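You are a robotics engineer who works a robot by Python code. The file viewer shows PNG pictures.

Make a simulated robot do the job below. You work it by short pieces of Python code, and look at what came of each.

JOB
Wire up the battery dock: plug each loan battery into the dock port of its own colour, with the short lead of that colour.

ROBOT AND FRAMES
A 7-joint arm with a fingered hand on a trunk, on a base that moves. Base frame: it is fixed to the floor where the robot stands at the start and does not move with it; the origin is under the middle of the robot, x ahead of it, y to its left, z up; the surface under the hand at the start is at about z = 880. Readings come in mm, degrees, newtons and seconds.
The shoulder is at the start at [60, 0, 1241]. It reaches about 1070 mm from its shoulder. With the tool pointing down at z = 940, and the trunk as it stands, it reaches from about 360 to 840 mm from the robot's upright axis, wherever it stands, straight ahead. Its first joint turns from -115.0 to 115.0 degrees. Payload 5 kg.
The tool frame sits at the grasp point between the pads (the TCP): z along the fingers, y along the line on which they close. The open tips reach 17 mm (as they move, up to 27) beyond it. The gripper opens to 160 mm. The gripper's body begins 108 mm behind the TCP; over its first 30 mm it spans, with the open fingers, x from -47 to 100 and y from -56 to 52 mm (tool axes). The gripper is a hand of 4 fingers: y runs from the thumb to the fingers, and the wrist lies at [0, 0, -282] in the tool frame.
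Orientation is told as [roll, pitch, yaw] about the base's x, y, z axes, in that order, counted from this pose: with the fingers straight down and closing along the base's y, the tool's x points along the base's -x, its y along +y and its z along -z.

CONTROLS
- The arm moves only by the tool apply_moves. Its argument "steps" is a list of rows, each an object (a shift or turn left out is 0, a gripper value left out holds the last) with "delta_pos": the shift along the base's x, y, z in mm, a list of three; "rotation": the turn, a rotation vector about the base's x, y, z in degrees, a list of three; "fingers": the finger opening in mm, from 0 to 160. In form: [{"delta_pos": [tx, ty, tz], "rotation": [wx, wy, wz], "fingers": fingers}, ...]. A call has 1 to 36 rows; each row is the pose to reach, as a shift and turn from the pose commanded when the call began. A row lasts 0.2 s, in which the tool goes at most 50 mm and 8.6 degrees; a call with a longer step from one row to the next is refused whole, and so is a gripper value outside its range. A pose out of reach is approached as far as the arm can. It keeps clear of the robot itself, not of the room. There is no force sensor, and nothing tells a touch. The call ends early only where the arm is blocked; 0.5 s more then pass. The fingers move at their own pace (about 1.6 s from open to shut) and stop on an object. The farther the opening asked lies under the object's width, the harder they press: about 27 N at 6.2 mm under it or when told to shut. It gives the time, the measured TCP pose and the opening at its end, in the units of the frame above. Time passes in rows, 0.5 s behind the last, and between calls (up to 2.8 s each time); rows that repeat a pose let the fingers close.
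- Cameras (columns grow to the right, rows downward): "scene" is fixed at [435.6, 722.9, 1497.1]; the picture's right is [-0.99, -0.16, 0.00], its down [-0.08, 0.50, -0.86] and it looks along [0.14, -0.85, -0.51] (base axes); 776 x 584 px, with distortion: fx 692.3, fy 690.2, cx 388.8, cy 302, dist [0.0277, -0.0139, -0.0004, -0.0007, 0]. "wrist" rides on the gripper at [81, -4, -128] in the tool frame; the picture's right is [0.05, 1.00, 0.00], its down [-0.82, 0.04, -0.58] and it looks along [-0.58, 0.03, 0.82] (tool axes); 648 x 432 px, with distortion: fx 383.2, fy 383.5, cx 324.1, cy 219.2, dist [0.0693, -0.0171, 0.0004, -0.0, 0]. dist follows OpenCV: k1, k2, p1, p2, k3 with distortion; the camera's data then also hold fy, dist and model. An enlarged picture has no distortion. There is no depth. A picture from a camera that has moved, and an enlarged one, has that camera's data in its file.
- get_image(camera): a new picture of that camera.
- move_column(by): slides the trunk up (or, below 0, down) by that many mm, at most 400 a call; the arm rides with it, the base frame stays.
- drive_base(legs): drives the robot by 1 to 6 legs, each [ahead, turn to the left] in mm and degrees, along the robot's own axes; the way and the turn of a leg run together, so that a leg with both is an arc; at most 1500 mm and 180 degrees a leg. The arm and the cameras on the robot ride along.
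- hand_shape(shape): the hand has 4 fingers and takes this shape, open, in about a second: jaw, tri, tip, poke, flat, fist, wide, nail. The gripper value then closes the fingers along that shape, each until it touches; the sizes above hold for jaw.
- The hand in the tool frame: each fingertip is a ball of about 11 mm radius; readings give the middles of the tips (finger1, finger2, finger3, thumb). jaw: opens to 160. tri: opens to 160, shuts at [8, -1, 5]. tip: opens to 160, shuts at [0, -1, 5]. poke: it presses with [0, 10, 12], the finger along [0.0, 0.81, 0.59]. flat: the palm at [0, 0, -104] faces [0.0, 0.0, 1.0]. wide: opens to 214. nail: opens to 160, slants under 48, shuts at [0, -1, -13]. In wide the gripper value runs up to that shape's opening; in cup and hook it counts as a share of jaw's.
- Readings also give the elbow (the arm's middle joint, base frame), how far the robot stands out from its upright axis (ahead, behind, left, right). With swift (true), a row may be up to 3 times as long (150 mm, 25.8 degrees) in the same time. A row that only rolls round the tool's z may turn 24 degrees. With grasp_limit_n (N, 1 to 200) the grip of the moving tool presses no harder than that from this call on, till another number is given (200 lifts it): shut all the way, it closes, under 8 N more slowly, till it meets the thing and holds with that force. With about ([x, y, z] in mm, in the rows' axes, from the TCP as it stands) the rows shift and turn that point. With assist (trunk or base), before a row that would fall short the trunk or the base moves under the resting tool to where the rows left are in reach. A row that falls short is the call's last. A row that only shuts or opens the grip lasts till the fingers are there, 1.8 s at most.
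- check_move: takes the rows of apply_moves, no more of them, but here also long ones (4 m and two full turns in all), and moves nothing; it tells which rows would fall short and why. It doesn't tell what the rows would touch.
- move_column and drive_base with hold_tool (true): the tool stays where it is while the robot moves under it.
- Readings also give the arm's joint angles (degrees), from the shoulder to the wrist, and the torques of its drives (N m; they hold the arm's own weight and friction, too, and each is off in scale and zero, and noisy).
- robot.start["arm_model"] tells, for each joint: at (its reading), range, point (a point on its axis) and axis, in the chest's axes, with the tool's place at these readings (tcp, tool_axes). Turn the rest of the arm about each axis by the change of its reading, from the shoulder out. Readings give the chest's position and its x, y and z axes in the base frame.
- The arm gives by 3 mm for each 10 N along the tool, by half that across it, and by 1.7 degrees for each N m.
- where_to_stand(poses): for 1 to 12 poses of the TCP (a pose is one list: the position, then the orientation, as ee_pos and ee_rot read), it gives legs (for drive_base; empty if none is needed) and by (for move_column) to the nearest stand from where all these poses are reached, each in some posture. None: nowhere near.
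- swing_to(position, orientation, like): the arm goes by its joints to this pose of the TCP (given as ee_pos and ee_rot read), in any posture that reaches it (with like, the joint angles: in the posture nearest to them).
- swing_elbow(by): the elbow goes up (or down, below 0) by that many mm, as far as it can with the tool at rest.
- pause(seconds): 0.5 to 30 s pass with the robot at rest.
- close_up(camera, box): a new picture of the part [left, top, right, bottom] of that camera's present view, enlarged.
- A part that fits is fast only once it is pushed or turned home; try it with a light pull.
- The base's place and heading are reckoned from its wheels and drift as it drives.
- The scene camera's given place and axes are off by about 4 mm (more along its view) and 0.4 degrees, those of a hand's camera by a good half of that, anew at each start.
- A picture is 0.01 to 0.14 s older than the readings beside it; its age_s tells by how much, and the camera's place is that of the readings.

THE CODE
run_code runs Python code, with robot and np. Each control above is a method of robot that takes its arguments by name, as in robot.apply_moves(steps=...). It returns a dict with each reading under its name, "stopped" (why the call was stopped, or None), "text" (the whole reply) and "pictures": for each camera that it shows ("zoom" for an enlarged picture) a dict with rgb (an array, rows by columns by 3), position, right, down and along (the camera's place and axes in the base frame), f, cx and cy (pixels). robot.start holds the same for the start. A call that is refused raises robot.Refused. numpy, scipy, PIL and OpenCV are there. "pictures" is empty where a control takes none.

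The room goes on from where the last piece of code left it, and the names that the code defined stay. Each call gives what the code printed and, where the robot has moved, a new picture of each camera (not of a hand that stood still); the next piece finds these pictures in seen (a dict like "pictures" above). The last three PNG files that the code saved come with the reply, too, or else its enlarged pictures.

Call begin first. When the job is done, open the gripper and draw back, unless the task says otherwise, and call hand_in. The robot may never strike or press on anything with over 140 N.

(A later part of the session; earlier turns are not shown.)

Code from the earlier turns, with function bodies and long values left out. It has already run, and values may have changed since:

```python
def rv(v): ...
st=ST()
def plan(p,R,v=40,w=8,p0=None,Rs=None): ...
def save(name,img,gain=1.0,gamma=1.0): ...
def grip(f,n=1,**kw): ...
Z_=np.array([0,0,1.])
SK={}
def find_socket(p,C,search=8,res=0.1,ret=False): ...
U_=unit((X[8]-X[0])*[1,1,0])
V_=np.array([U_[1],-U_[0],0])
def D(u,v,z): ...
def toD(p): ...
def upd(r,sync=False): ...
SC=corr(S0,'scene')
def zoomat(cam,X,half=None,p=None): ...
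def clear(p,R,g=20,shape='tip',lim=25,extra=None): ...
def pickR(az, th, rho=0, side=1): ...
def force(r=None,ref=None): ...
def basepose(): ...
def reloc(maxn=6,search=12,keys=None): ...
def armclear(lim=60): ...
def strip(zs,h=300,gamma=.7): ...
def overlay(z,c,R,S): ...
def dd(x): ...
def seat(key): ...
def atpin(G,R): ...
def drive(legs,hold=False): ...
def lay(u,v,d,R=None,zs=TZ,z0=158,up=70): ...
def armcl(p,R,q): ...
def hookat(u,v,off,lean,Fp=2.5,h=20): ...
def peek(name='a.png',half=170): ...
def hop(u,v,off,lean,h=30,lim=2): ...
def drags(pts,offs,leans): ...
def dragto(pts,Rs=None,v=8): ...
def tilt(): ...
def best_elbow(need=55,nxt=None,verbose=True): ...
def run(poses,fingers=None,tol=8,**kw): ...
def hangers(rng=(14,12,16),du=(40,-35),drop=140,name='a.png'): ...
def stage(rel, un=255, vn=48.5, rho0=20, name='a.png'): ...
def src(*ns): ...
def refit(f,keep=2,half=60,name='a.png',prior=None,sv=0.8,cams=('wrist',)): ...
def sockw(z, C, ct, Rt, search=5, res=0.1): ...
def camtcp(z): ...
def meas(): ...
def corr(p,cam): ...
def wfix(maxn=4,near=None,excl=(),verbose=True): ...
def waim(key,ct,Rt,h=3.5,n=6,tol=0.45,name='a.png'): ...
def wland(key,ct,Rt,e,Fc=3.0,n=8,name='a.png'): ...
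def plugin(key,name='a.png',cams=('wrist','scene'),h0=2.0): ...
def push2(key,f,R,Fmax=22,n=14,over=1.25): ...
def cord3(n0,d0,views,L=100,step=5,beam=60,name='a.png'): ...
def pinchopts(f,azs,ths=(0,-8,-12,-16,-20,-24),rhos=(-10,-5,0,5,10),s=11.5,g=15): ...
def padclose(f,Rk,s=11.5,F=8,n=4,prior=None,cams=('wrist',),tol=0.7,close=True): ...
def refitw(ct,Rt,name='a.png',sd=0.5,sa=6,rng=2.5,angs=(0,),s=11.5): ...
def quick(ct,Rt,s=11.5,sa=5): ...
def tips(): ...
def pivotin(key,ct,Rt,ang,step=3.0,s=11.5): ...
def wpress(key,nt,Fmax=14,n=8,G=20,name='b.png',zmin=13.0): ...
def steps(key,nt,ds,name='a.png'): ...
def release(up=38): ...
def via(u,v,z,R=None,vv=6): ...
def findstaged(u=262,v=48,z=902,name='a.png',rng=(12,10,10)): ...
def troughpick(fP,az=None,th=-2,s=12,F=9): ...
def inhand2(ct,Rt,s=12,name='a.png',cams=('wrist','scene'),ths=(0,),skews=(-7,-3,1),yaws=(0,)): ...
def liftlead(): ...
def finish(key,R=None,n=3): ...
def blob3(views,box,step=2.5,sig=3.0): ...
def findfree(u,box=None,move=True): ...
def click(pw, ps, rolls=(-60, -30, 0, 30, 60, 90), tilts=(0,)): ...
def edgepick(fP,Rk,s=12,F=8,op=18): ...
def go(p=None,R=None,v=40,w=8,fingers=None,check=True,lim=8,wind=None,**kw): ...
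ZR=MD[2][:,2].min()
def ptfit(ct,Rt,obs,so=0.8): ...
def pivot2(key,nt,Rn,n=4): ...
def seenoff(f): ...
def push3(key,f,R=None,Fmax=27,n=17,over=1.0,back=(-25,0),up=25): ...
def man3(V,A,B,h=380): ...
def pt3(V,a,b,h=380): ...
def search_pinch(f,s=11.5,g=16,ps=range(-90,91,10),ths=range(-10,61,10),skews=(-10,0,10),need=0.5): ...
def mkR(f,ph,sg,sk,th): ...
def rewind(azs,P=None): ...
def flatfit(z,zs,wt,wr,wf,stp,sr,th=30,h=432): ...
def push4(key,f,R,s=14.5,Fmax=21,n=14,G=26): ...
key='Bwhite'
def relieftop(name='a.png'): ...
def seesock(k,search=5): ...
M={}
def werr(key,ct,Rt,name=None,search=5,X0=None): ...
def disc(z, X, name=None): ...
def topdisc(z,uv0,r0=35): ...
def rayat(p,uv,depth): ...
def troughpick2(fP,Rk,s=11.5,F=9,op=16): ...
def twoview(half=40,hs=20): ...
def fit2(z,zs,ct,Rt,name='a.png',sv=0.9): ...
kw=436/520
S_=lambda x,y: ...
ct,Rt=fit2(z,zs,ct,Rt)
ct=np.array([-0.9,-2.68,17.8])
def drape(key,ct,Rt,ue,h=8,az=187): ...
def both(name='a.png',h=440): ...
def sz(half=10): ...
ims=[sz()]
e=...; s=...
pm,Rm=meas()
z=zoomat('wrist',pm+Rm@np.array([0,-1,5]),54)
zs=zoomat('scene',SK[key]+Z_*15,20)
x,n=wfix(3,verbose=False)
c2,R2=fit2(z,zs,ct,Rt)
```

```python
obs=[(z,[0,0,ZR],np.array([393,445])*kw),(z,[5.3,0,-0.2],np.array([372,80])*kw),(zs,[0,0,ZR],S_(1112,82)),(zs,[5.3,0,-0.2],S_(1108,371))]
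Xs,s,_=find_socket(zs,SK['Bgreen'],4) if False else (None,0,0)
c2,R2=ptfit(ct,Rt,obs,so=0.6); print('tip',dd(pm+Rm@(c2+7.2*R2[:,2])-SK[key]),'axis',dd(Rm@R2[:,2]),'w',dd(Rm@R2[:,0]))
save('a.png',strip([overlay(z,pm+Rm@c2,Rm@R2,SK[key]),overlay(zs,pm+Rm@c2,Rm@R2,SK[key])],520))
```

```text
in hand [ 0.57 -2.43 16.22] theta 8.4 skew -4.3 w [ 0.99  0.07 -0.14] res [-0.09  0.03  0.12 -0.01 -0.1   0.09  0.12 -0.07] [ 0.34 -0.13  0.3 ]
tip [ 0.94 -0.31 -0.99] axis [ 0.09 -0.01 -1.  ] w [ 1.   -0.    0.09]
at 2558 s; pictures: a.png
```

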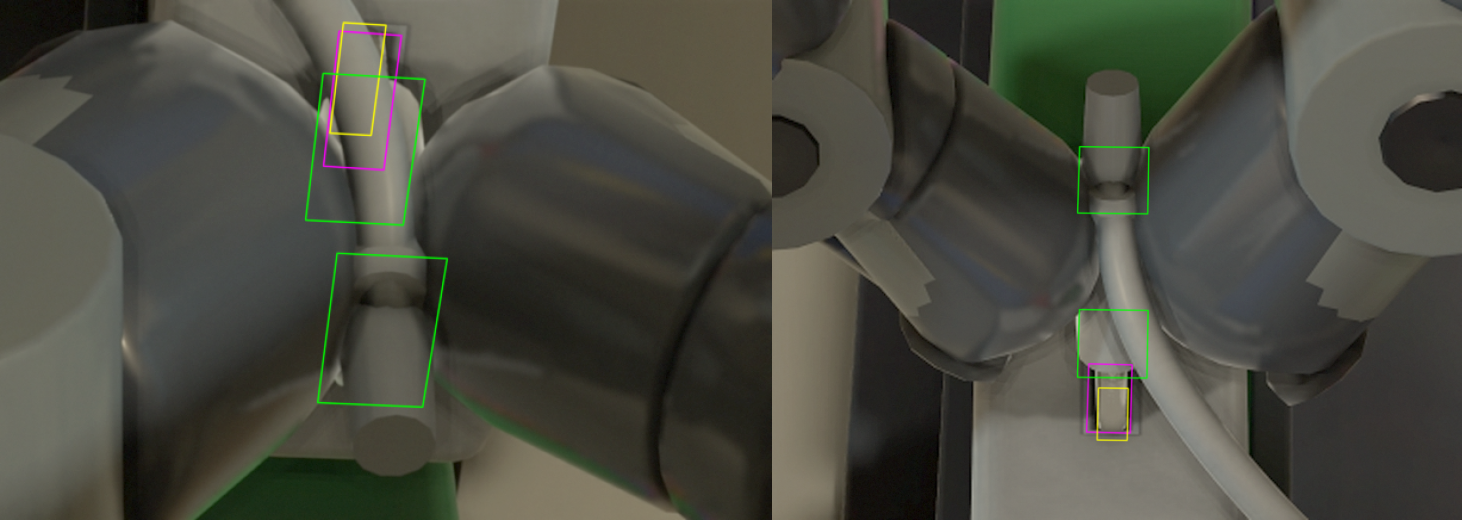

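```python
run([(st.p+2.0*U_,st.R)],tol=14); grip(0,1,grasp_limit_n=22); ims=[sz()]; nt=np.array([0,-1.5,5.])
for i in range(7):
    run([(st.p-1.3*Z_,st.R)],tol=14); F=force(ref=st.ref); pm,Rm=meas(); e=dd(pm+Rm@nt-SK[key]); print(e.round(1),dd(F).round(1),st.last['finger_gap']); ims.append(sz())
    if F[2]>14 or e[2]<12.5: break
save('a.png',np.hstack([i[:,60:280] for i in ims[-6:]]))
```

```text
[ 3.1  0.2 17.2] [-1.1  0.5  5. ] 2.6
[ 3.1 -0.5 17. ] [-1.6  1.7  6.3] 2.8
[ 2.6 -0.5 16.7] [-1.1  2.6  7.6] 2.9
[ 1.3  0.6 15.6] [-1.9  1.5 10. ] 2.9
[ 0.5 -0.1 16.5] [-2.1  1.1 13.7] 3.1
[ 0.5 -0.1 16.2] [-2.1  0.5 16. ] 3.6
at 2562 s; pictures: scene, wrist, a.png
```

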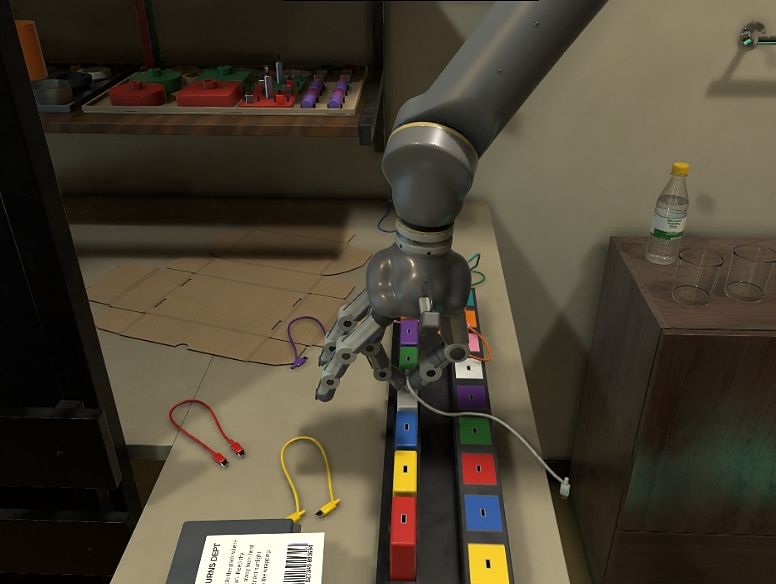

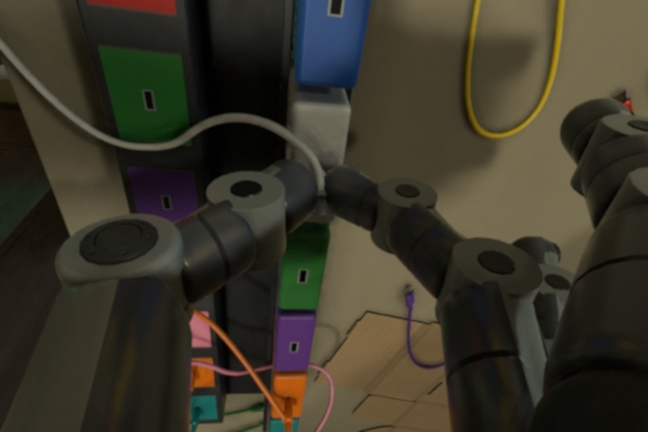

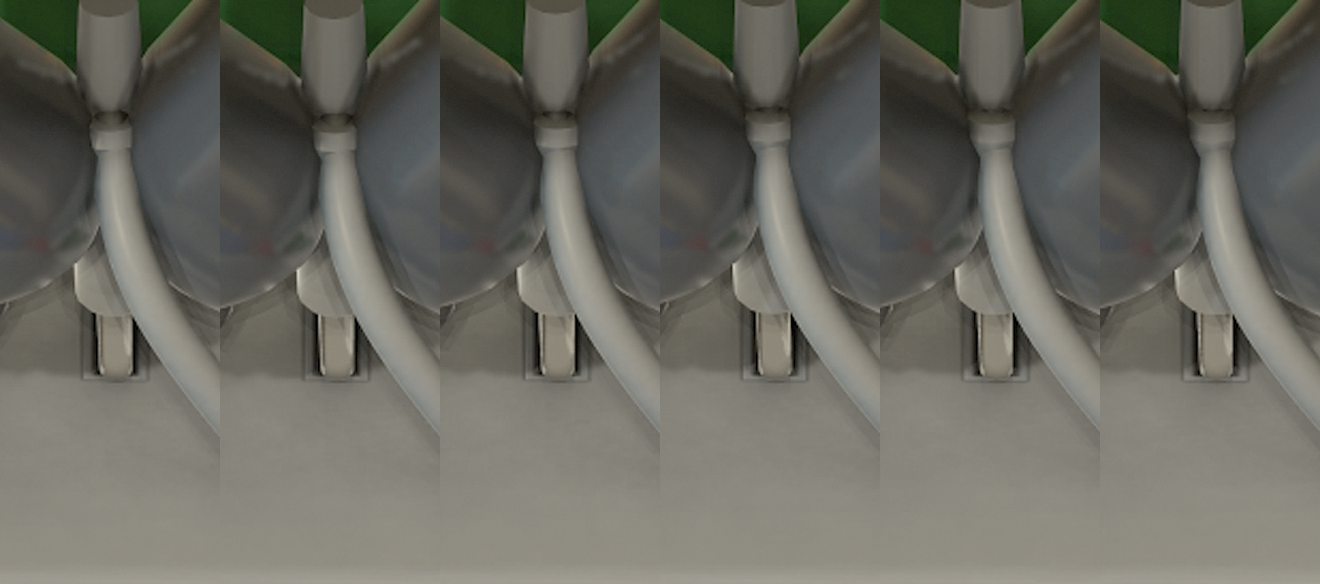

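```python
ims=[]
for d in ((0,0,3),(0,0,2.5),(0,0,1.5),(-1.2,0,0.5)):
    run([(st.p+d[0]*U_+d[1]*V_+d[2]*Z_,st.R)],tol=14); F=force(ref=st.ref); pm,Rm=meas(); e=dd(pm+Rm@nt-SK[key]); print(e.round(1),dd(F).round(1),st.last['finger_gap']); ims.append(sz())
save('a.png',np.hstack([i[:,60:280] for i in ims[-6:]]))
```

```text
[ 0.6 -0.1 16.5] [-2.   1.6 10.7] 3.6
[ 1.6 -0.3 16.9] [-1.5 -0.1  8.5] 3.4
[ 1.4 -0.8 17.1] [-0.4  1.6  5.6] 3.4
[ 1.8  0.4 16.9] [0.3 0.9 3.4] 3.3
at 2564 s; pictures: scene, wrist, a.png
```

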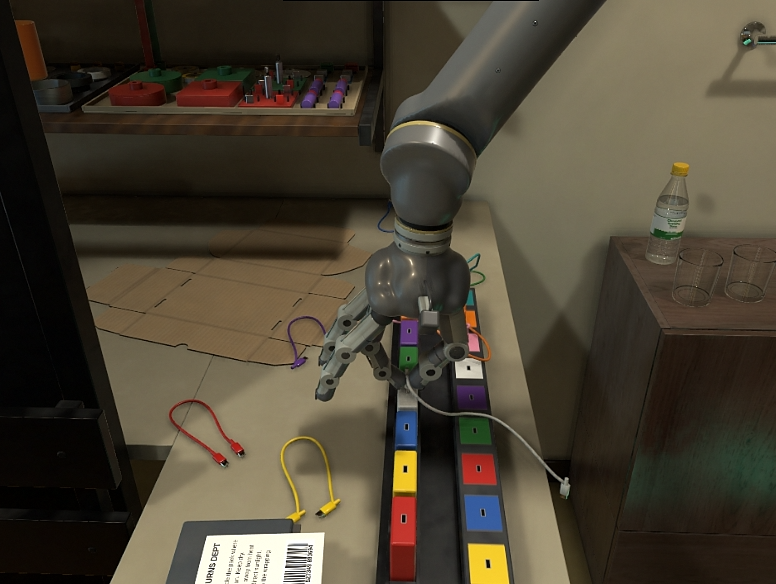

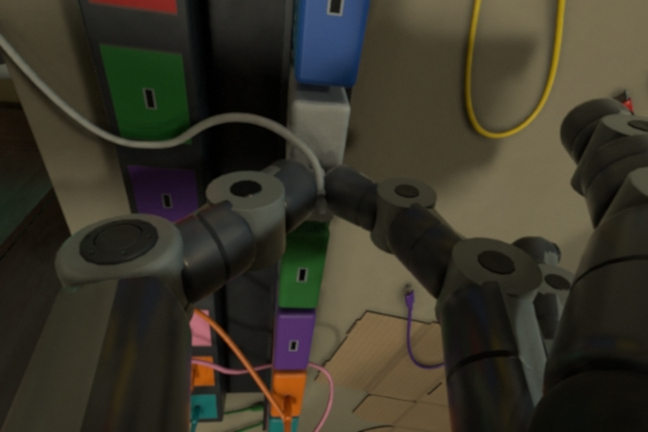

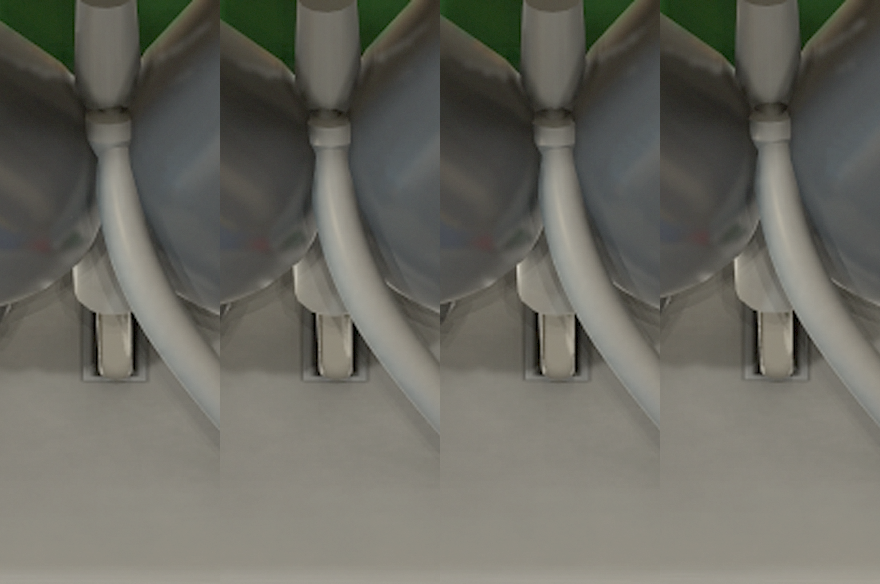

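```python
ims=[]
for d in ((-0.5,0,1.0),(-0.5,0,1.0),(-0.3,0,0.8),(0,0,0.7)):
    run([(st.p+d[0]*U_+d[1]*V_+d[2]*Z_,st.R)],tol=14); F=force(ref=st.ref); pm,Rm=meas(); e=dd(pm+Rm@nt-SK[key]); print(e.round(1),dd(F).round(1),st.last['finger_gap']); ims.append(sz())
    if e[2]>17.9: break
save('a.png',np.hstack([i[:,60:280] for i in ims[-6:]]))
```

```text
[ 1.5  0.5 17.1] [1.2 0.2 2.4] 3.1
[ 0.3  0.4 17.6] [ 1.1  2.  -1.3] 3.1
[ 0.5  0.4 17.6] [ 0.9  0.9 -0.6] 3.1
[ 0.5  0.5 17.7] [ 0.8  0.9 -0.2] 3.1
at 2566 s; pictures: scene, wrist, a.png
```

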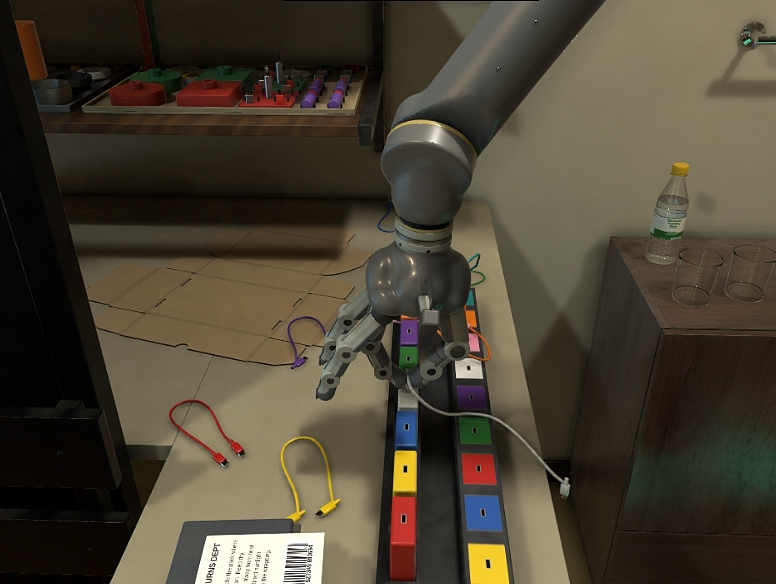

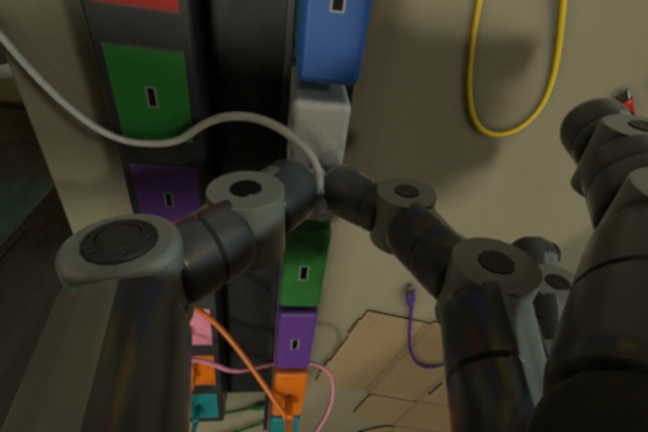

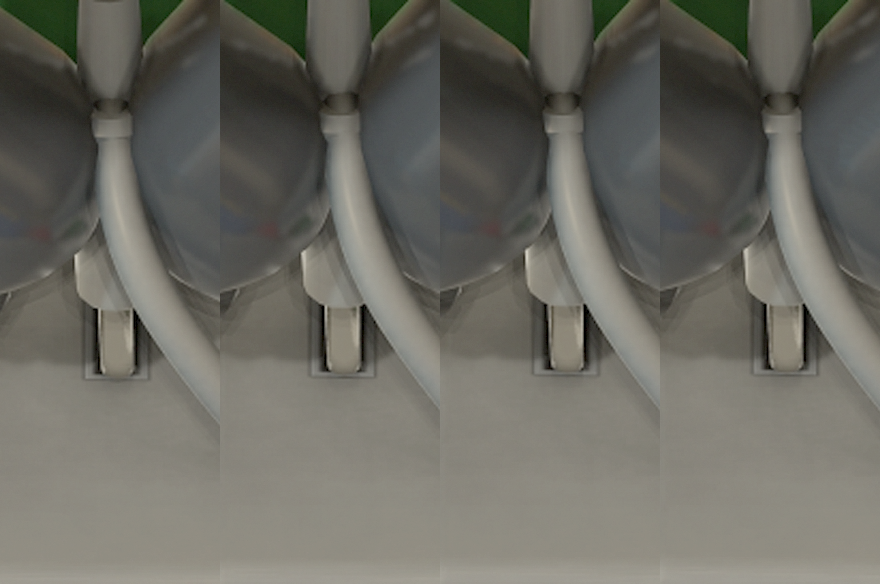

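```python
print(toD(np.array(SC['position'])),st.last['fingertips'])
run([(st.p+1.0*U_+0.4*V_-3.0*Z_,st.R)],tol=14); run([(st.p-2.0*Z_,st.R)],tol=14)
p0,R0w=st.p.copy(),st.R.copy(); piv=p0+R0w@nt; ims=[]
for a in (0,4,8,0,-4,-8):
    Q=rv(Z_*a); run([(piv+Q@(p0-piv),Q@R0w)]*2,tol=14); F=force(ref=st.ref); pm,Rm=meas(); e=dd(pm+Rm@nt-SK[key]); print(a,dd(Rm[:,1]).round(2),e.round(1),dd(F).round(1),st.last['finger_gap']); ims.append(sz())
    if e[2]<15.6: break
save('a.png',np.hstack([i[:,60:280] for i in ims[-6:]]))
```

```text
[ 728.66   77.4  1495.24] [[29.8, 95.2, 3.8], [0.2, 9.4, 5.1], [-30.4, 95.1, 4.1], [0.4, -12.9, 3.1]]
0 [0.07 0.99 0.07] [ 0.5  1.  16.3] [-0.3  0.2  5.6] 3.0
4 [0.13 0.99 0.07] [ 0.3  0.4 16.4] [-0.3  1.9  3.8] 3.0
8 [0.2  0.98 0.07] [-0.1  1.1 16.6] [-0.2  0.1  6. ] 3.0
0 [0.07 0.99 0.07] [ 0.4  1.1 16.1] [0.8 1.1 3.2] 3.0
-4 [0.   1.   0.07] [ 1.   0.4 15.7] [0.3 1.7 5. ] 3.0
-8 [-0.07  1.    0.07] [ 1.   0.6 15.6] [0.6 0.4 5.5] 3.0
at 2570 s; pictures: scene, wrist, a.png
```

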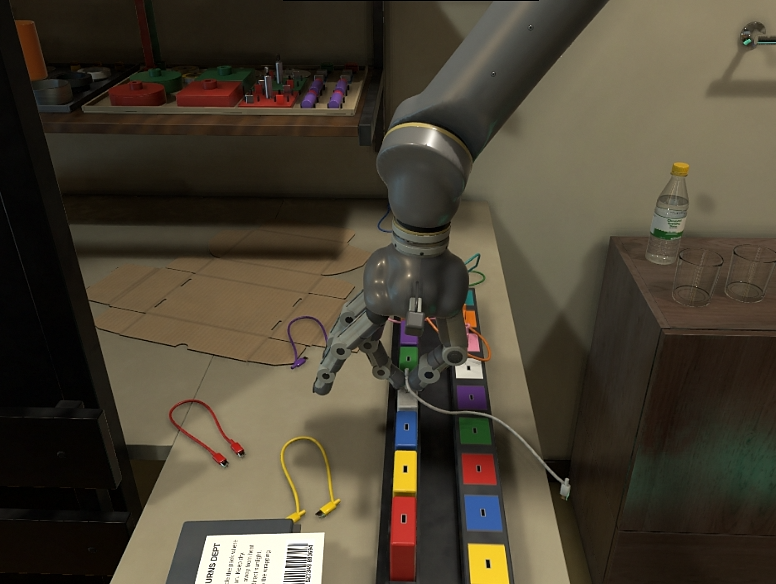

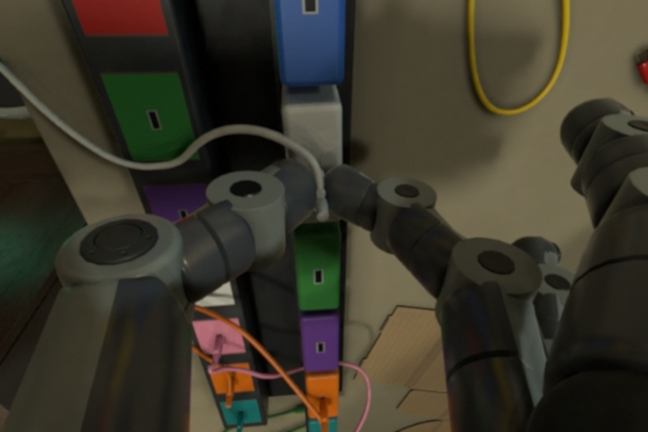

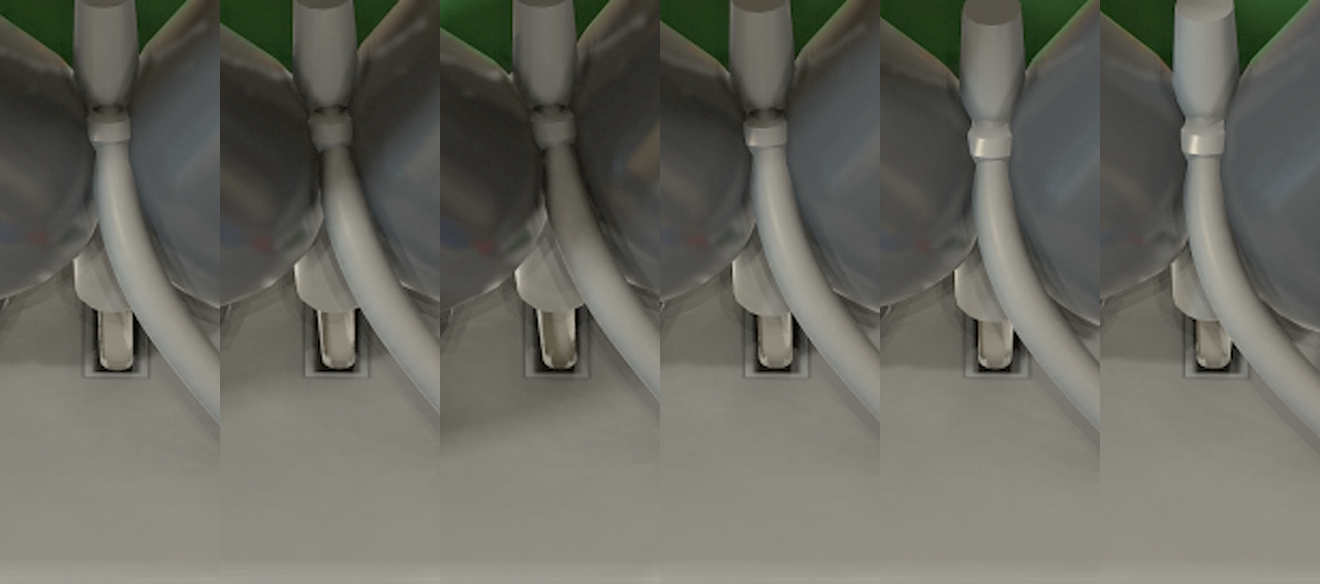

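```python
Q=rv(Z_*-5); run([(piv+Q@(p0-piv)-0.3*V_,Q@R0w)],tol=14); ims=[]
for i in range(8):
    run([(st.p-1.3*Z_,st.R)],tol=14); F=force(ref=st.ref); pm,Rm=meas(); e=dd(pm+Rm@nt-SK[key]); print(e.round(1),dd(F).round(1),st.last['finger_gap']); ims.append(sz())
    if F[2]>17 or e[2]<11: break
save('a.png',np.hstack([i[:,60:280] for i in ims[-6:]]))
```

```text
[ 1.3  0.3 15.5] [0.2 1.3 5. ] 3.0
[ 0.7  0.2 15.1] [0.6 2.  5.2] 3.0
[ 0.4  0.7 13.4] [0.7 0.6 6.9] 3.0
[-0.  -0.5 13.3] [0.8 1.2 9. ] 3.2
[ 0.9 -0.8 11.1] [1.2 2.  7.5] 3.2
[ 1.  -0.8 11.1] [-0.7  1.6 11.6] 3.3
[ 1.1 -0.4 10.9] [-0.6 -0.3 13.4] 3.4
at 2575 s; pictures: scene, wrist, a.png
```

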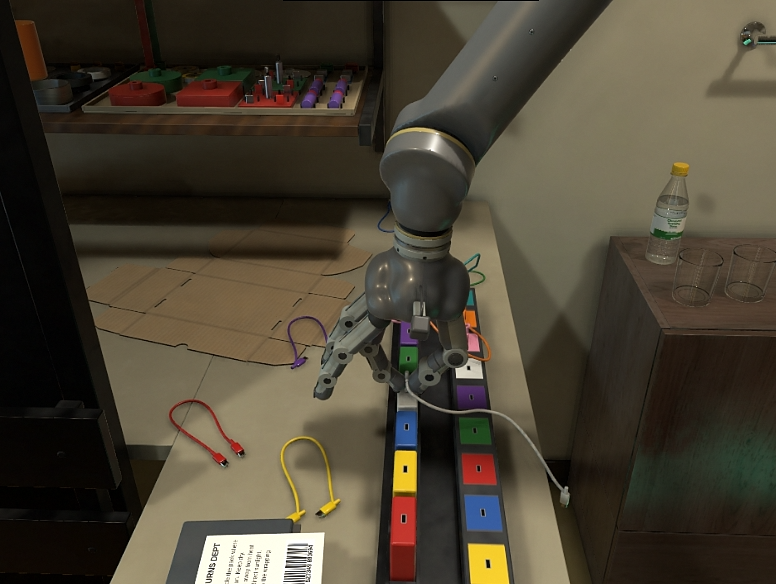

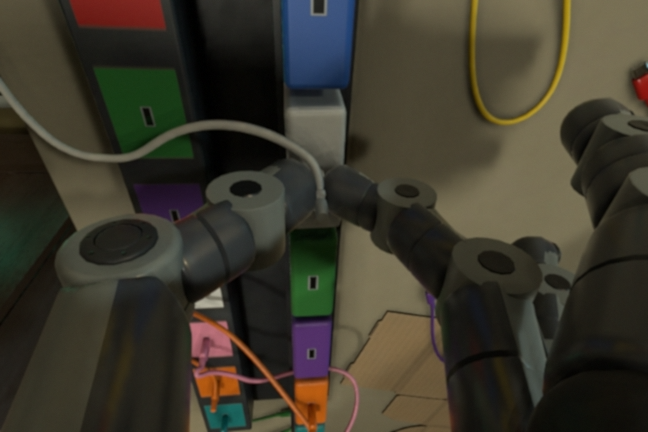

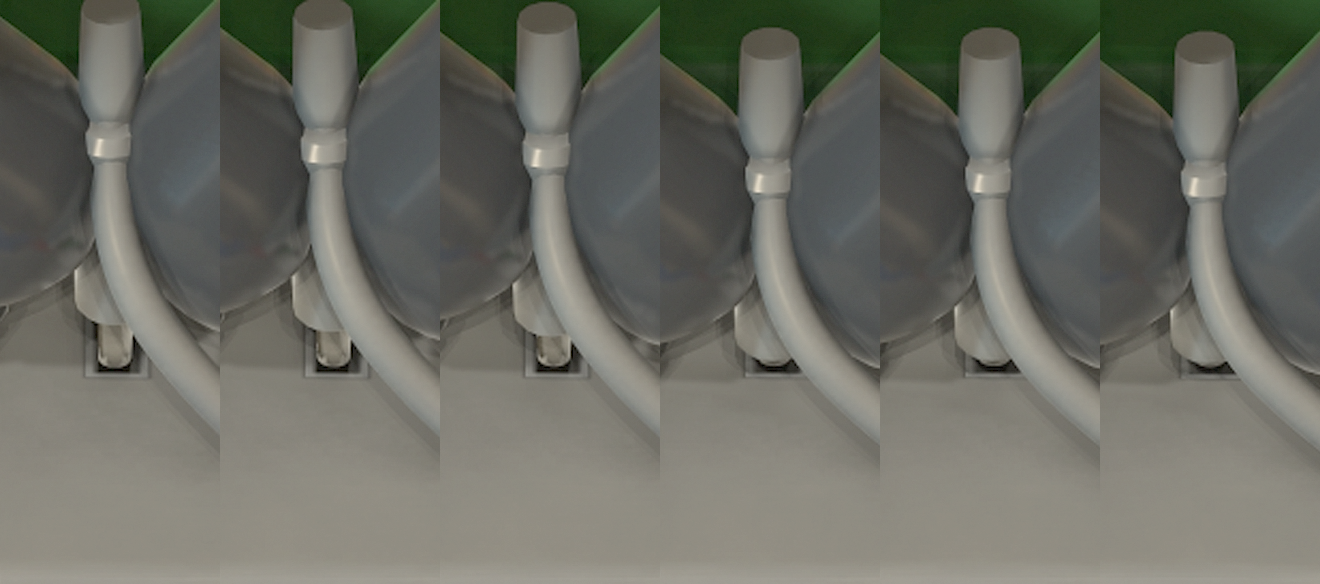

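```python
st.nb=None; Rins=st.R.copy(); release(14); run(plan(st.p-U_*30+Z_*15,st.R,v=8)); f=plugin(key); save('b.png',sz(14))
```

```text
cmd-meas [ 0.38 -1.34 -6.44]
Bwhite showing 1.2 lean u,v [3.7 1.4] rear [ 1.46  0.46 17.69] score 0.59
at 2579 s; pictures: scene, wrist, a.png, b.png
```

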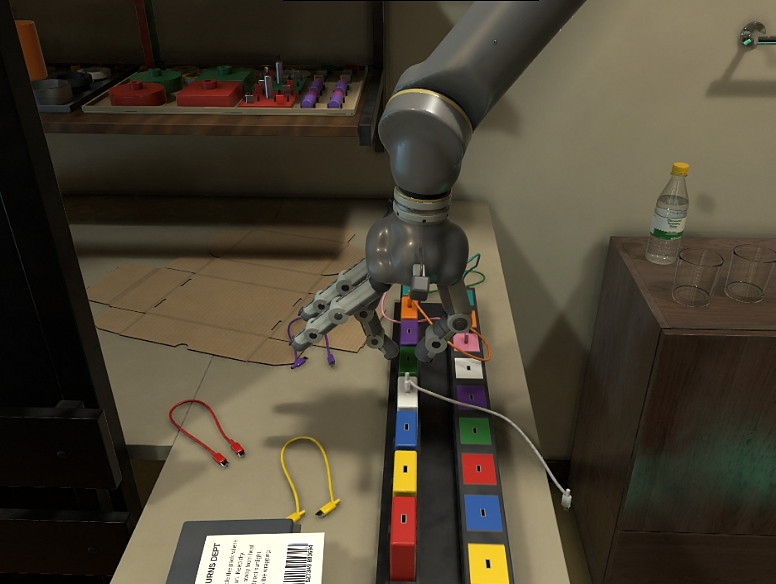

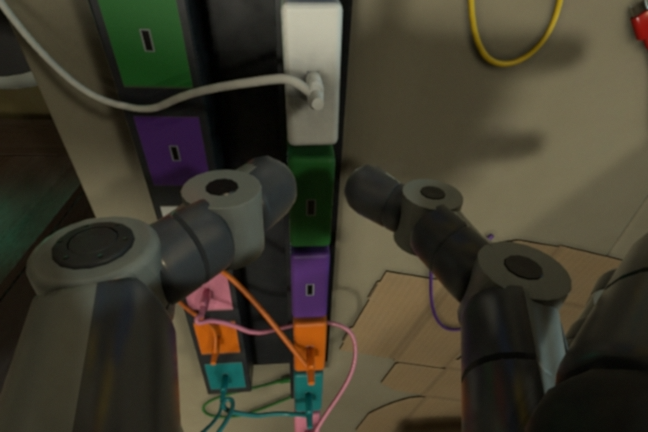

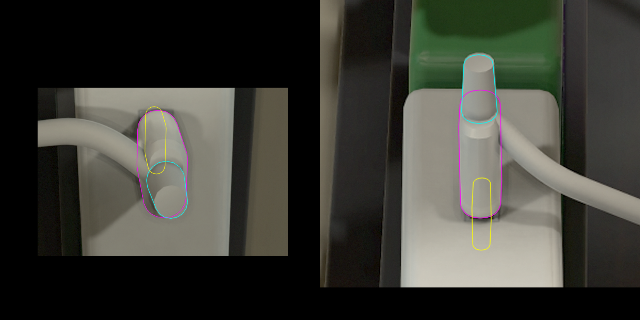

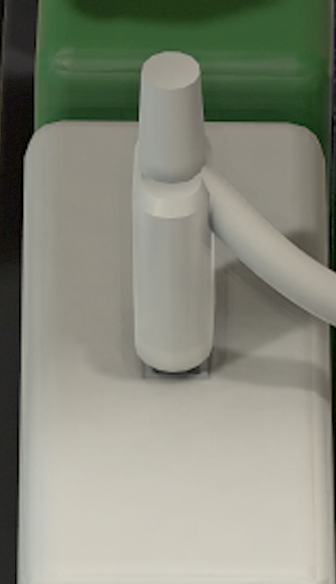

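```python
go(D(50,75,1060),v=15); go(D(66,80,1060),pickR(187,0,5),v=15,w=7); reloc()
push3(key,f,back=(0,0)); f=plugin(key)
```

```text
reloc ['Bpurple', 'Bgreen', 'Byellow'] [-0.86  0.77  0.38 -0.26 -0.01  0.01] res 1.2 ok True
  centre [ 0.1 -0.1 -0.3] [-0.2 -1.3 -0.6] 0.46
   [(38.6, 0, 0, 0), (35.7, 0, 0, 0), (34.7, 3, 1, -1), (34.7, 1, 0, 1), (34.6, 6, 1, -1), (34.0, 7, 2, -1), (33.6, 9, 2, -1), (33.4, 12, 2, -2), (33.2, 13, 2, -1), (32.5, 16, 2, -1), (32.4, 16, 3, -1), (32.2, 22, 2, -1), (32.5, 23, 2, 0), (32.9, 25, 2, -2), (32.7, 28, 2, -2)]
Bwhite showing -0.2 lean u,v [0.7 0.2] rear [ 0.17  0.12 16.25] score 0.36
at 2599 s; pictures: scene, wrist, a.png
```

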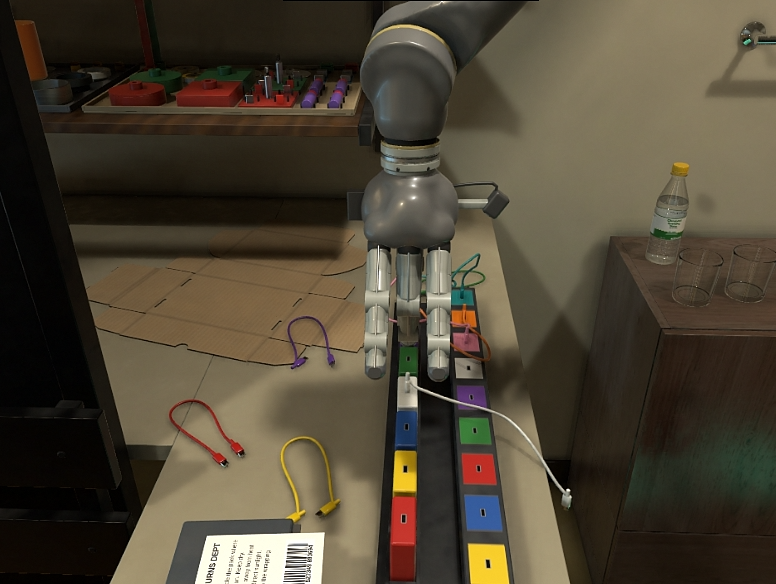

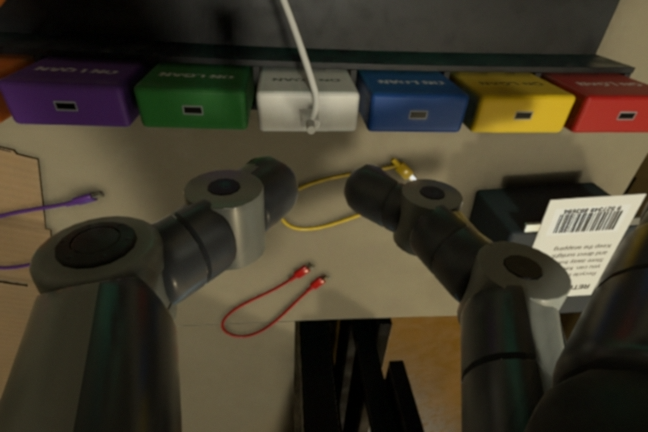

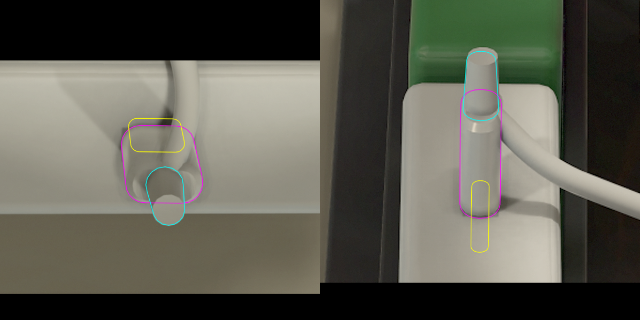

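```python
im=sz(14); seat(key)
go(D(60,20,1075),v=20); go(D(30,-150,1060),pickR(187,-12,0),v=20,w=5); go(D(30,-150,1000),v=20); upd(robot.pause(seconds=1)); save('b.png',im)
```

```text
Traceback (most recent call last):
  File "code417", line 2, in <module>
    go(D(60,20,1075),v=20); go(D(30,-150,1060),pickR(187,-12,0),v=20,w=5); go(D(30,-150,1000),v=20); upd(robot.pause(seconds=1)); save('b.png',im)
                            ~~^^^^^^^^^^^^^^^^^^^^^^^^^^^^^^^^^^^^^^^^^^^
  File "code306", line 5, in go
    return _go0(p,R,v,w,fingers,check,lim,wind,**kw)
  File "code47", line 28, in go
    if 'every row is in reach' not in t: raise RuntimeError('check_move: '+t[:600])
                                         ^^^^^^^^^^^^^^^^^^^^^^^^^^^^^^^^^^^^^^^^^^
RuntimeError: check_move: would fall short: row 9 (row 9: joint 4 at its end (1 is at the shoulder); short by 8.0 mm and 1.0 degrees; the last pose is in reach with the trunk moved by -100.0 mm; with assist the robot looks for a place from which the rows are in reach)
fingertips at the last pose, as now bent (base frame): [[254.0, 114.0, 1067.0], [300.0, 15.0, 1054.0], [311.0, 122.0, 1080.0], [305.0, -27.0, 1056.0]]
at 2601 s; pictures: scene, wrist, 5376_zoom.png
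```

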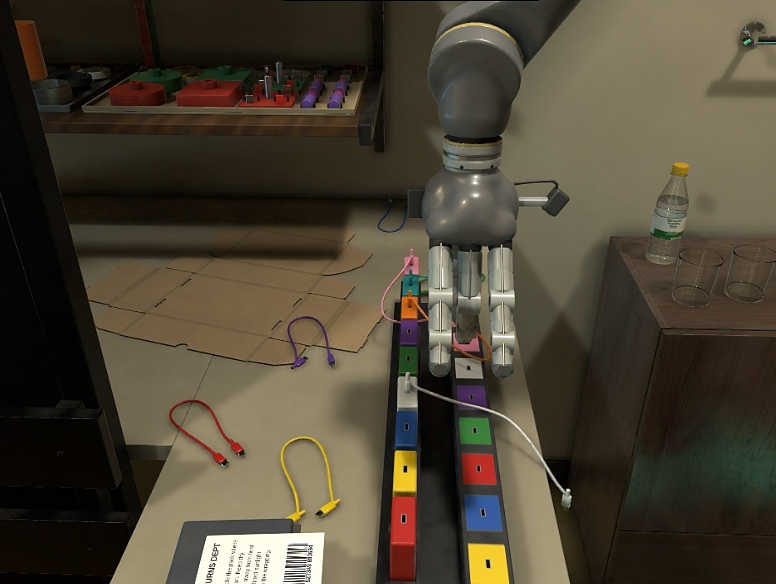

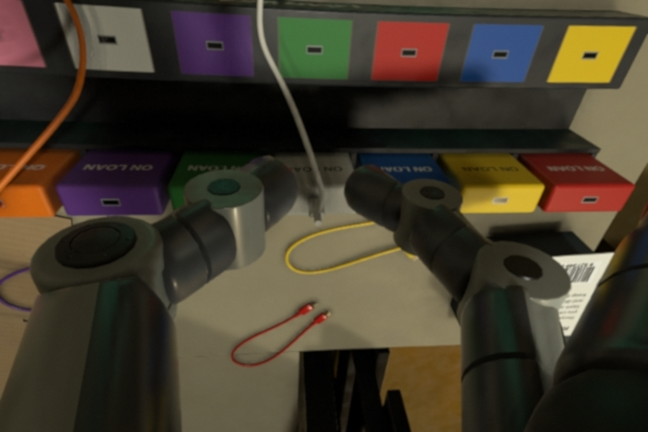

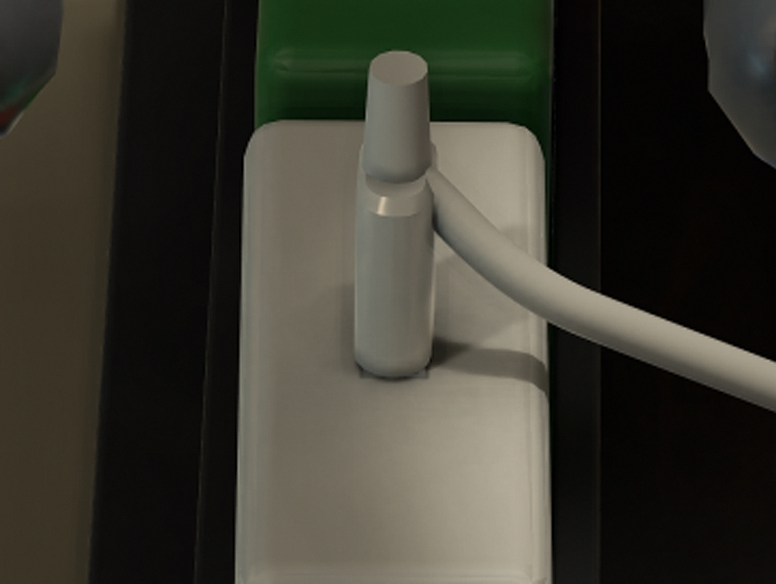

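```python
drive([[-70,0]]); go(D(60,10,1075),v=20); reloc(); print(basepose())
go(D(60,-150,1050),pickR(187,-12,0),v=20,w=5); go(D(60,-150,1000),v=20); upd(robot.pause(seconds=1))
```

```text
drive None base (u,v),heading (array([  94.92, -621.87]), np.float64(-4.569065028584868)) tool [  66.38  -47.63 1074.9 ] err [ 1.2   0.64 -0.59]
reloc ['Pwhite', 'Ppurple', 'Pgreen', 'Pblue', 'Pyellow', 'Bred'] [ 1.29 -0.79  0.06  0.01  0.03  0.04] res 0.5 ok True
(array([  93.51, -620.71]), np.float64(-4.526515815343867))
at 2607 s; pictures: scene, wrist, 5390_zoom.png, 5391_zoom.png, 5392_zoom.png
```

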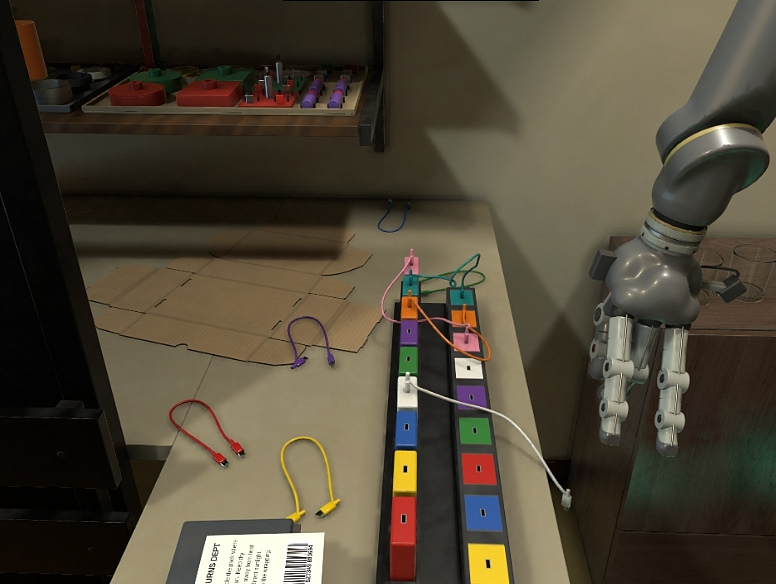

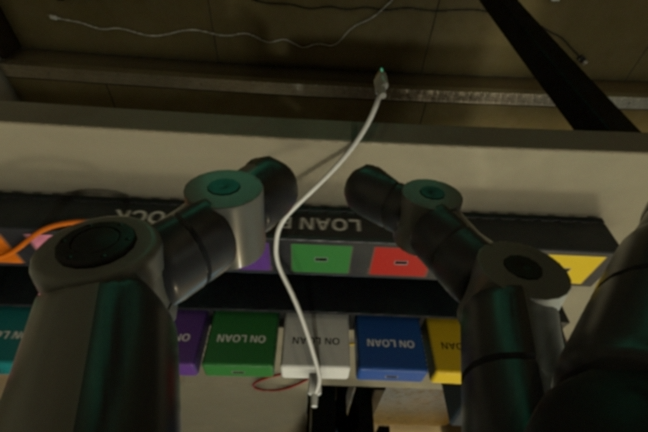

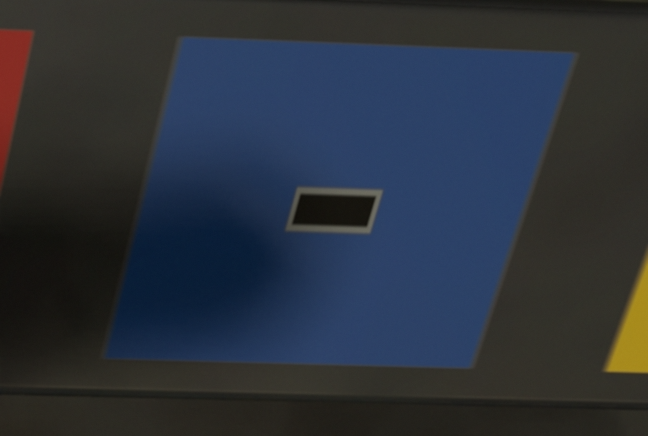

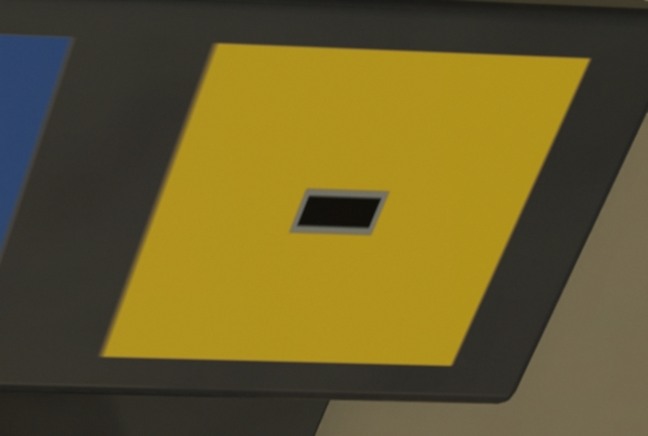

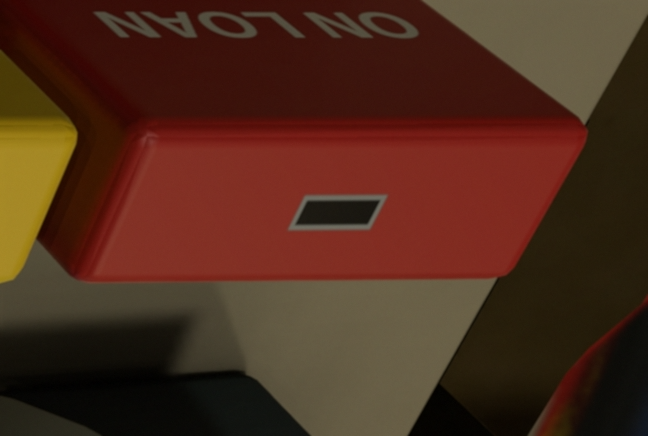

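```python
fP=click((381,82),(566,500),rolls=(-75,-60,-45,-30,0,30,45,60,75,90))
pinchopts(fP,range(150,235,5),ths=(-8,-14,-20))
```

```text
[ 103.69 -115.3   844.88] [0.75, 0.75]
plug c [ 103.63 -115.25  837.05] a [-0.01 -0.02 -1.  ] w [-0.52  0.85 -0.01] score 0.62 offs [-0.09 -0.26  0.13]
[(10.7, 200, -8, -10, 47, ['thumb']), (10.2, 195, -8, 10, 51, ['outer']), (10.0, 200, -8, -5, 46, ['thumb']), (9.0, 200, -8, 0, 46, ['thumb'])]
[(12.9, 195, -14, 10, 51, ['thumb']), (11.0, 200, -14, 5, 46, ['thumb']), (10.9, 200, -14, 10, 47, ['thumb']), (10.8, 200, -14, 0, 46, ['thumb'])]
[(13.0, 195, -20, 10, 51, ['thumb']), (12.7, 195, -20, 5, 51, ['thumb']), (12.5, 195, -20, 0, 51, ['outer']), (12.4, 195, -20, -10, 52, ['thumb'])]
at 2607 s; pictures: a.png
```

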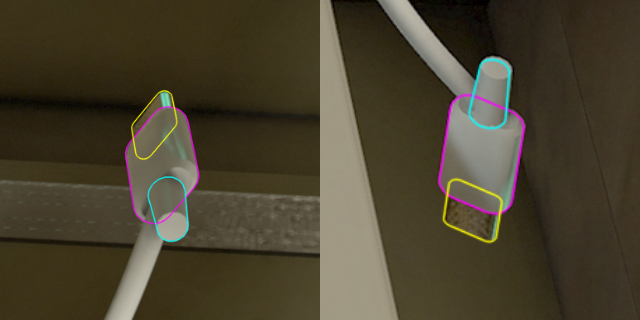

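```python
rewind([187,97,7,277,200],P=D(0,-100,1150)); print(st.last["joints allow a turn about the tool's z of"])
pinchopts(fP,range(175,196,3),ths=(-14,-20,-26),rhos=(0,5,10,15,20))
```

```text
[-54.9, 57.1, -84.7, 116.2, 36.6, 85.2, 172.5] [ 310.58 -319.09 1538.  ]
[60.0, -360.0]
[(15.8, 187, -14, 20, 61, ['thumb']), (15.3, 184, -14, 20, 63, ['finger']), (15.1, 190, -14, 20, 58, ['thumb']), (14.9, 187, -14, 15, 60, ['outer'])]
[(15.9, 187, -20, 20, 61, ['thumb']), (15.6, 187, -20, 15, 60, ['thumb']), (15.2, 184, -20, 20, 63, ['finger']), (15.2, 190, -20, 20, 58, ['thumb'])]
[(16.0, 187, -26, 20, 61, ['finger']), (15.7, 187, -26, 15, 60, ['thumb']), (15.3, 190, -26, 20, 58, ['thumb']), (15.0, 184, -26, 15, 63, ['finger'])]
at 2621 s; pictures: scene, wrist
```

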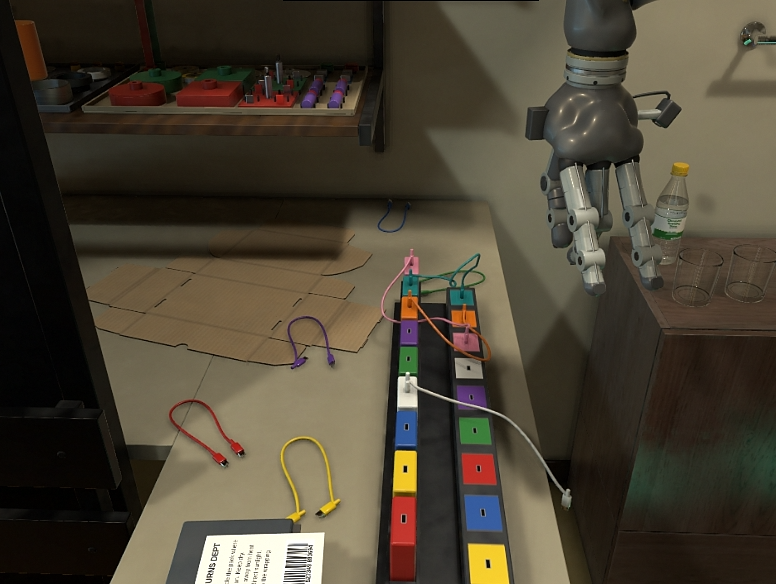

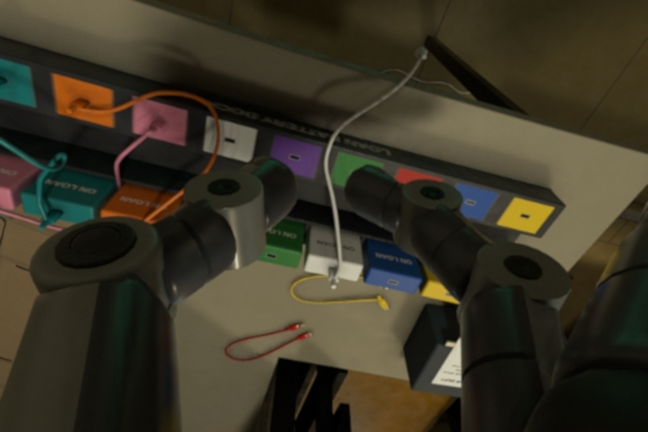

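```python
G=fP['c']-12*fP['R'][:,2]
for a in ((187,-8,10),(187,-10,8),(185,-12,10),(183,-12,14),(187,-12,6)):
    Rk=pickR(*a); print(a,clear(atpin(G,Rk),Rk,17,'tip',20)[:3],clear(atpin(G,Rk),Rk,3,'tip',20)[:2])
Rk=pickR(187,-11,8); go(D(103,-160,1020),Rk,v=20,w=5); armclear(); print(st.last['joint angles'])
```

```text
(187, -8, 10) [(2.4, 'outer', 'table'), (15.2, 'thumb', 'table'), (16.4, 'finger', 'table')] [(2.4, 'outer', 'table'), (15.0, 'thumb', 'table')]
(187, -10, 8) [(-0.9, 'outer', 'table'), (15.1, 'thumb', 'table'), (16.3, 'finger', 'table')] [(-0.9, 'outer', 'table'), (15.0, 'thumb', 'table')]
(185, -12, 10) [(4.2, 'outer', 'table'), (15.6, 'finger', 'table'), (16.0, 'thumb', 'table')] [(4.2, 'outer', 'table'), (15.5, 'thumb', 'table')]
(183, -12, 14) [(12.4, 'outer', 'table'), (14.9, 'finger', 'table'), (16.9, 'thumb', 'table')] [(12.4, 'outer', 'table'), (15.4, 'finger', 'table')]
(187, -12, 6) [(-4.2, 'outer', 'table'), (15.1, 'thumb', 'table'), (16.3, 'finger', 'table')] [(-4.2, 'outer', 'table'), (15.0, 'thumb', 'table')]
clear [] elbow [ 411.52 -363.6  1411.8 ]
[-69.3, 76.5, -78.8, 138.7, 75.0, 92.0, 167.5]
at 2623 s; pictures: scene, wrist
```

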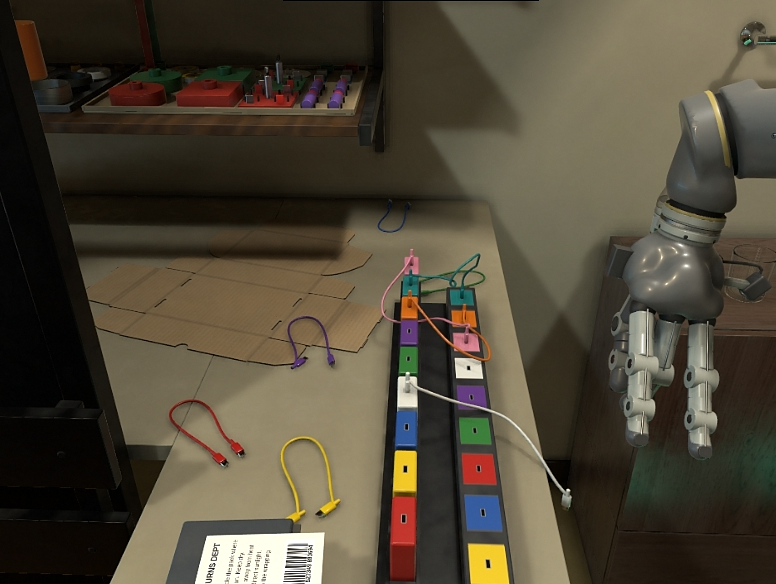

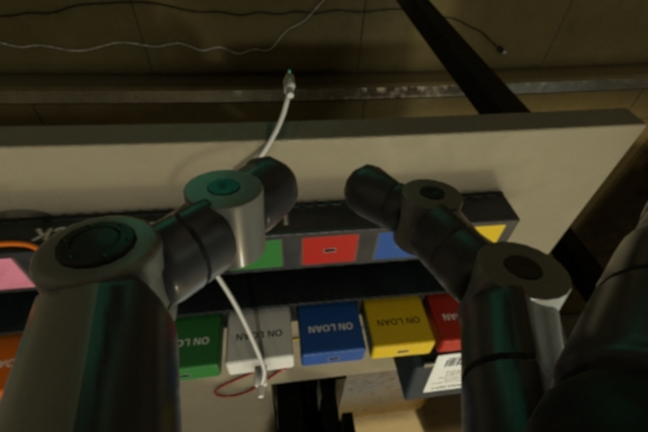

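```python
Rk=pickR(193,-12,8); print(clear(atpin(G,Rk),Rk,17,'tip',20)[:3])
ct,Rt=edgepick(fP,Rk,s=12,F=9,op=17)
```

```text
[(7.0, 'outer', 'table'), (13.2, 'thumb', 'table'), (18.3, 'finger', 'table')]
[(7.0, 'outer', 'table')]
refit c [ 103.8  -115.23  837.12] as seen now [ 103.82 -115.56  837.21] a [-0.   -0.02 -1.  ] w [-0.52  0.86 -0.01] score 0.66
refit c [ 103.66 -115.41  837.32] as seen now [ 103.59 -115.77  837.17] a [-0.   -0.01 -1.  ] w [-0.52  0.85 -0.01] score 0.71
  pinch error (tool) [-11.19  -0.94   1.94]
refit c [ 103.61 -115.41  837.24] as seen now [ 103.   -115.97  836.73] a [-0.   -0.01 -1.  ] w [-0.52  0.86 -0.01] score 0.70
  pinch error (tool) [-0.75 -0.38 -0.56]
refit c [ 103.62 -115.4   837.25] as seen now [ 103.07 -115.93  836.77] a [-0.   -0.01 -1.  ] w [-0.52  0.86 -0.01] score 0.70
  pinch error (tool) [-0.85 -0.38 -0.82]
refit c [ 103.66 -115.41  837.26] as seen now [ 103.67 -116.02  836.82] a [-0.   -0.01 -1.  ] w [-0.52  0.86 -0.01] score 0.70
  pinch error (tool) [-0.   -0.49  0.37]
gap 0.1 [[30.3, 117.3, -8.2], [-0.1, 7.7, 5.7], [-29.5, 118.6, -9.0], [-0.1, -11.5, 4.0]]
at 2632 s; pictures: scene, wrist, b.png
```

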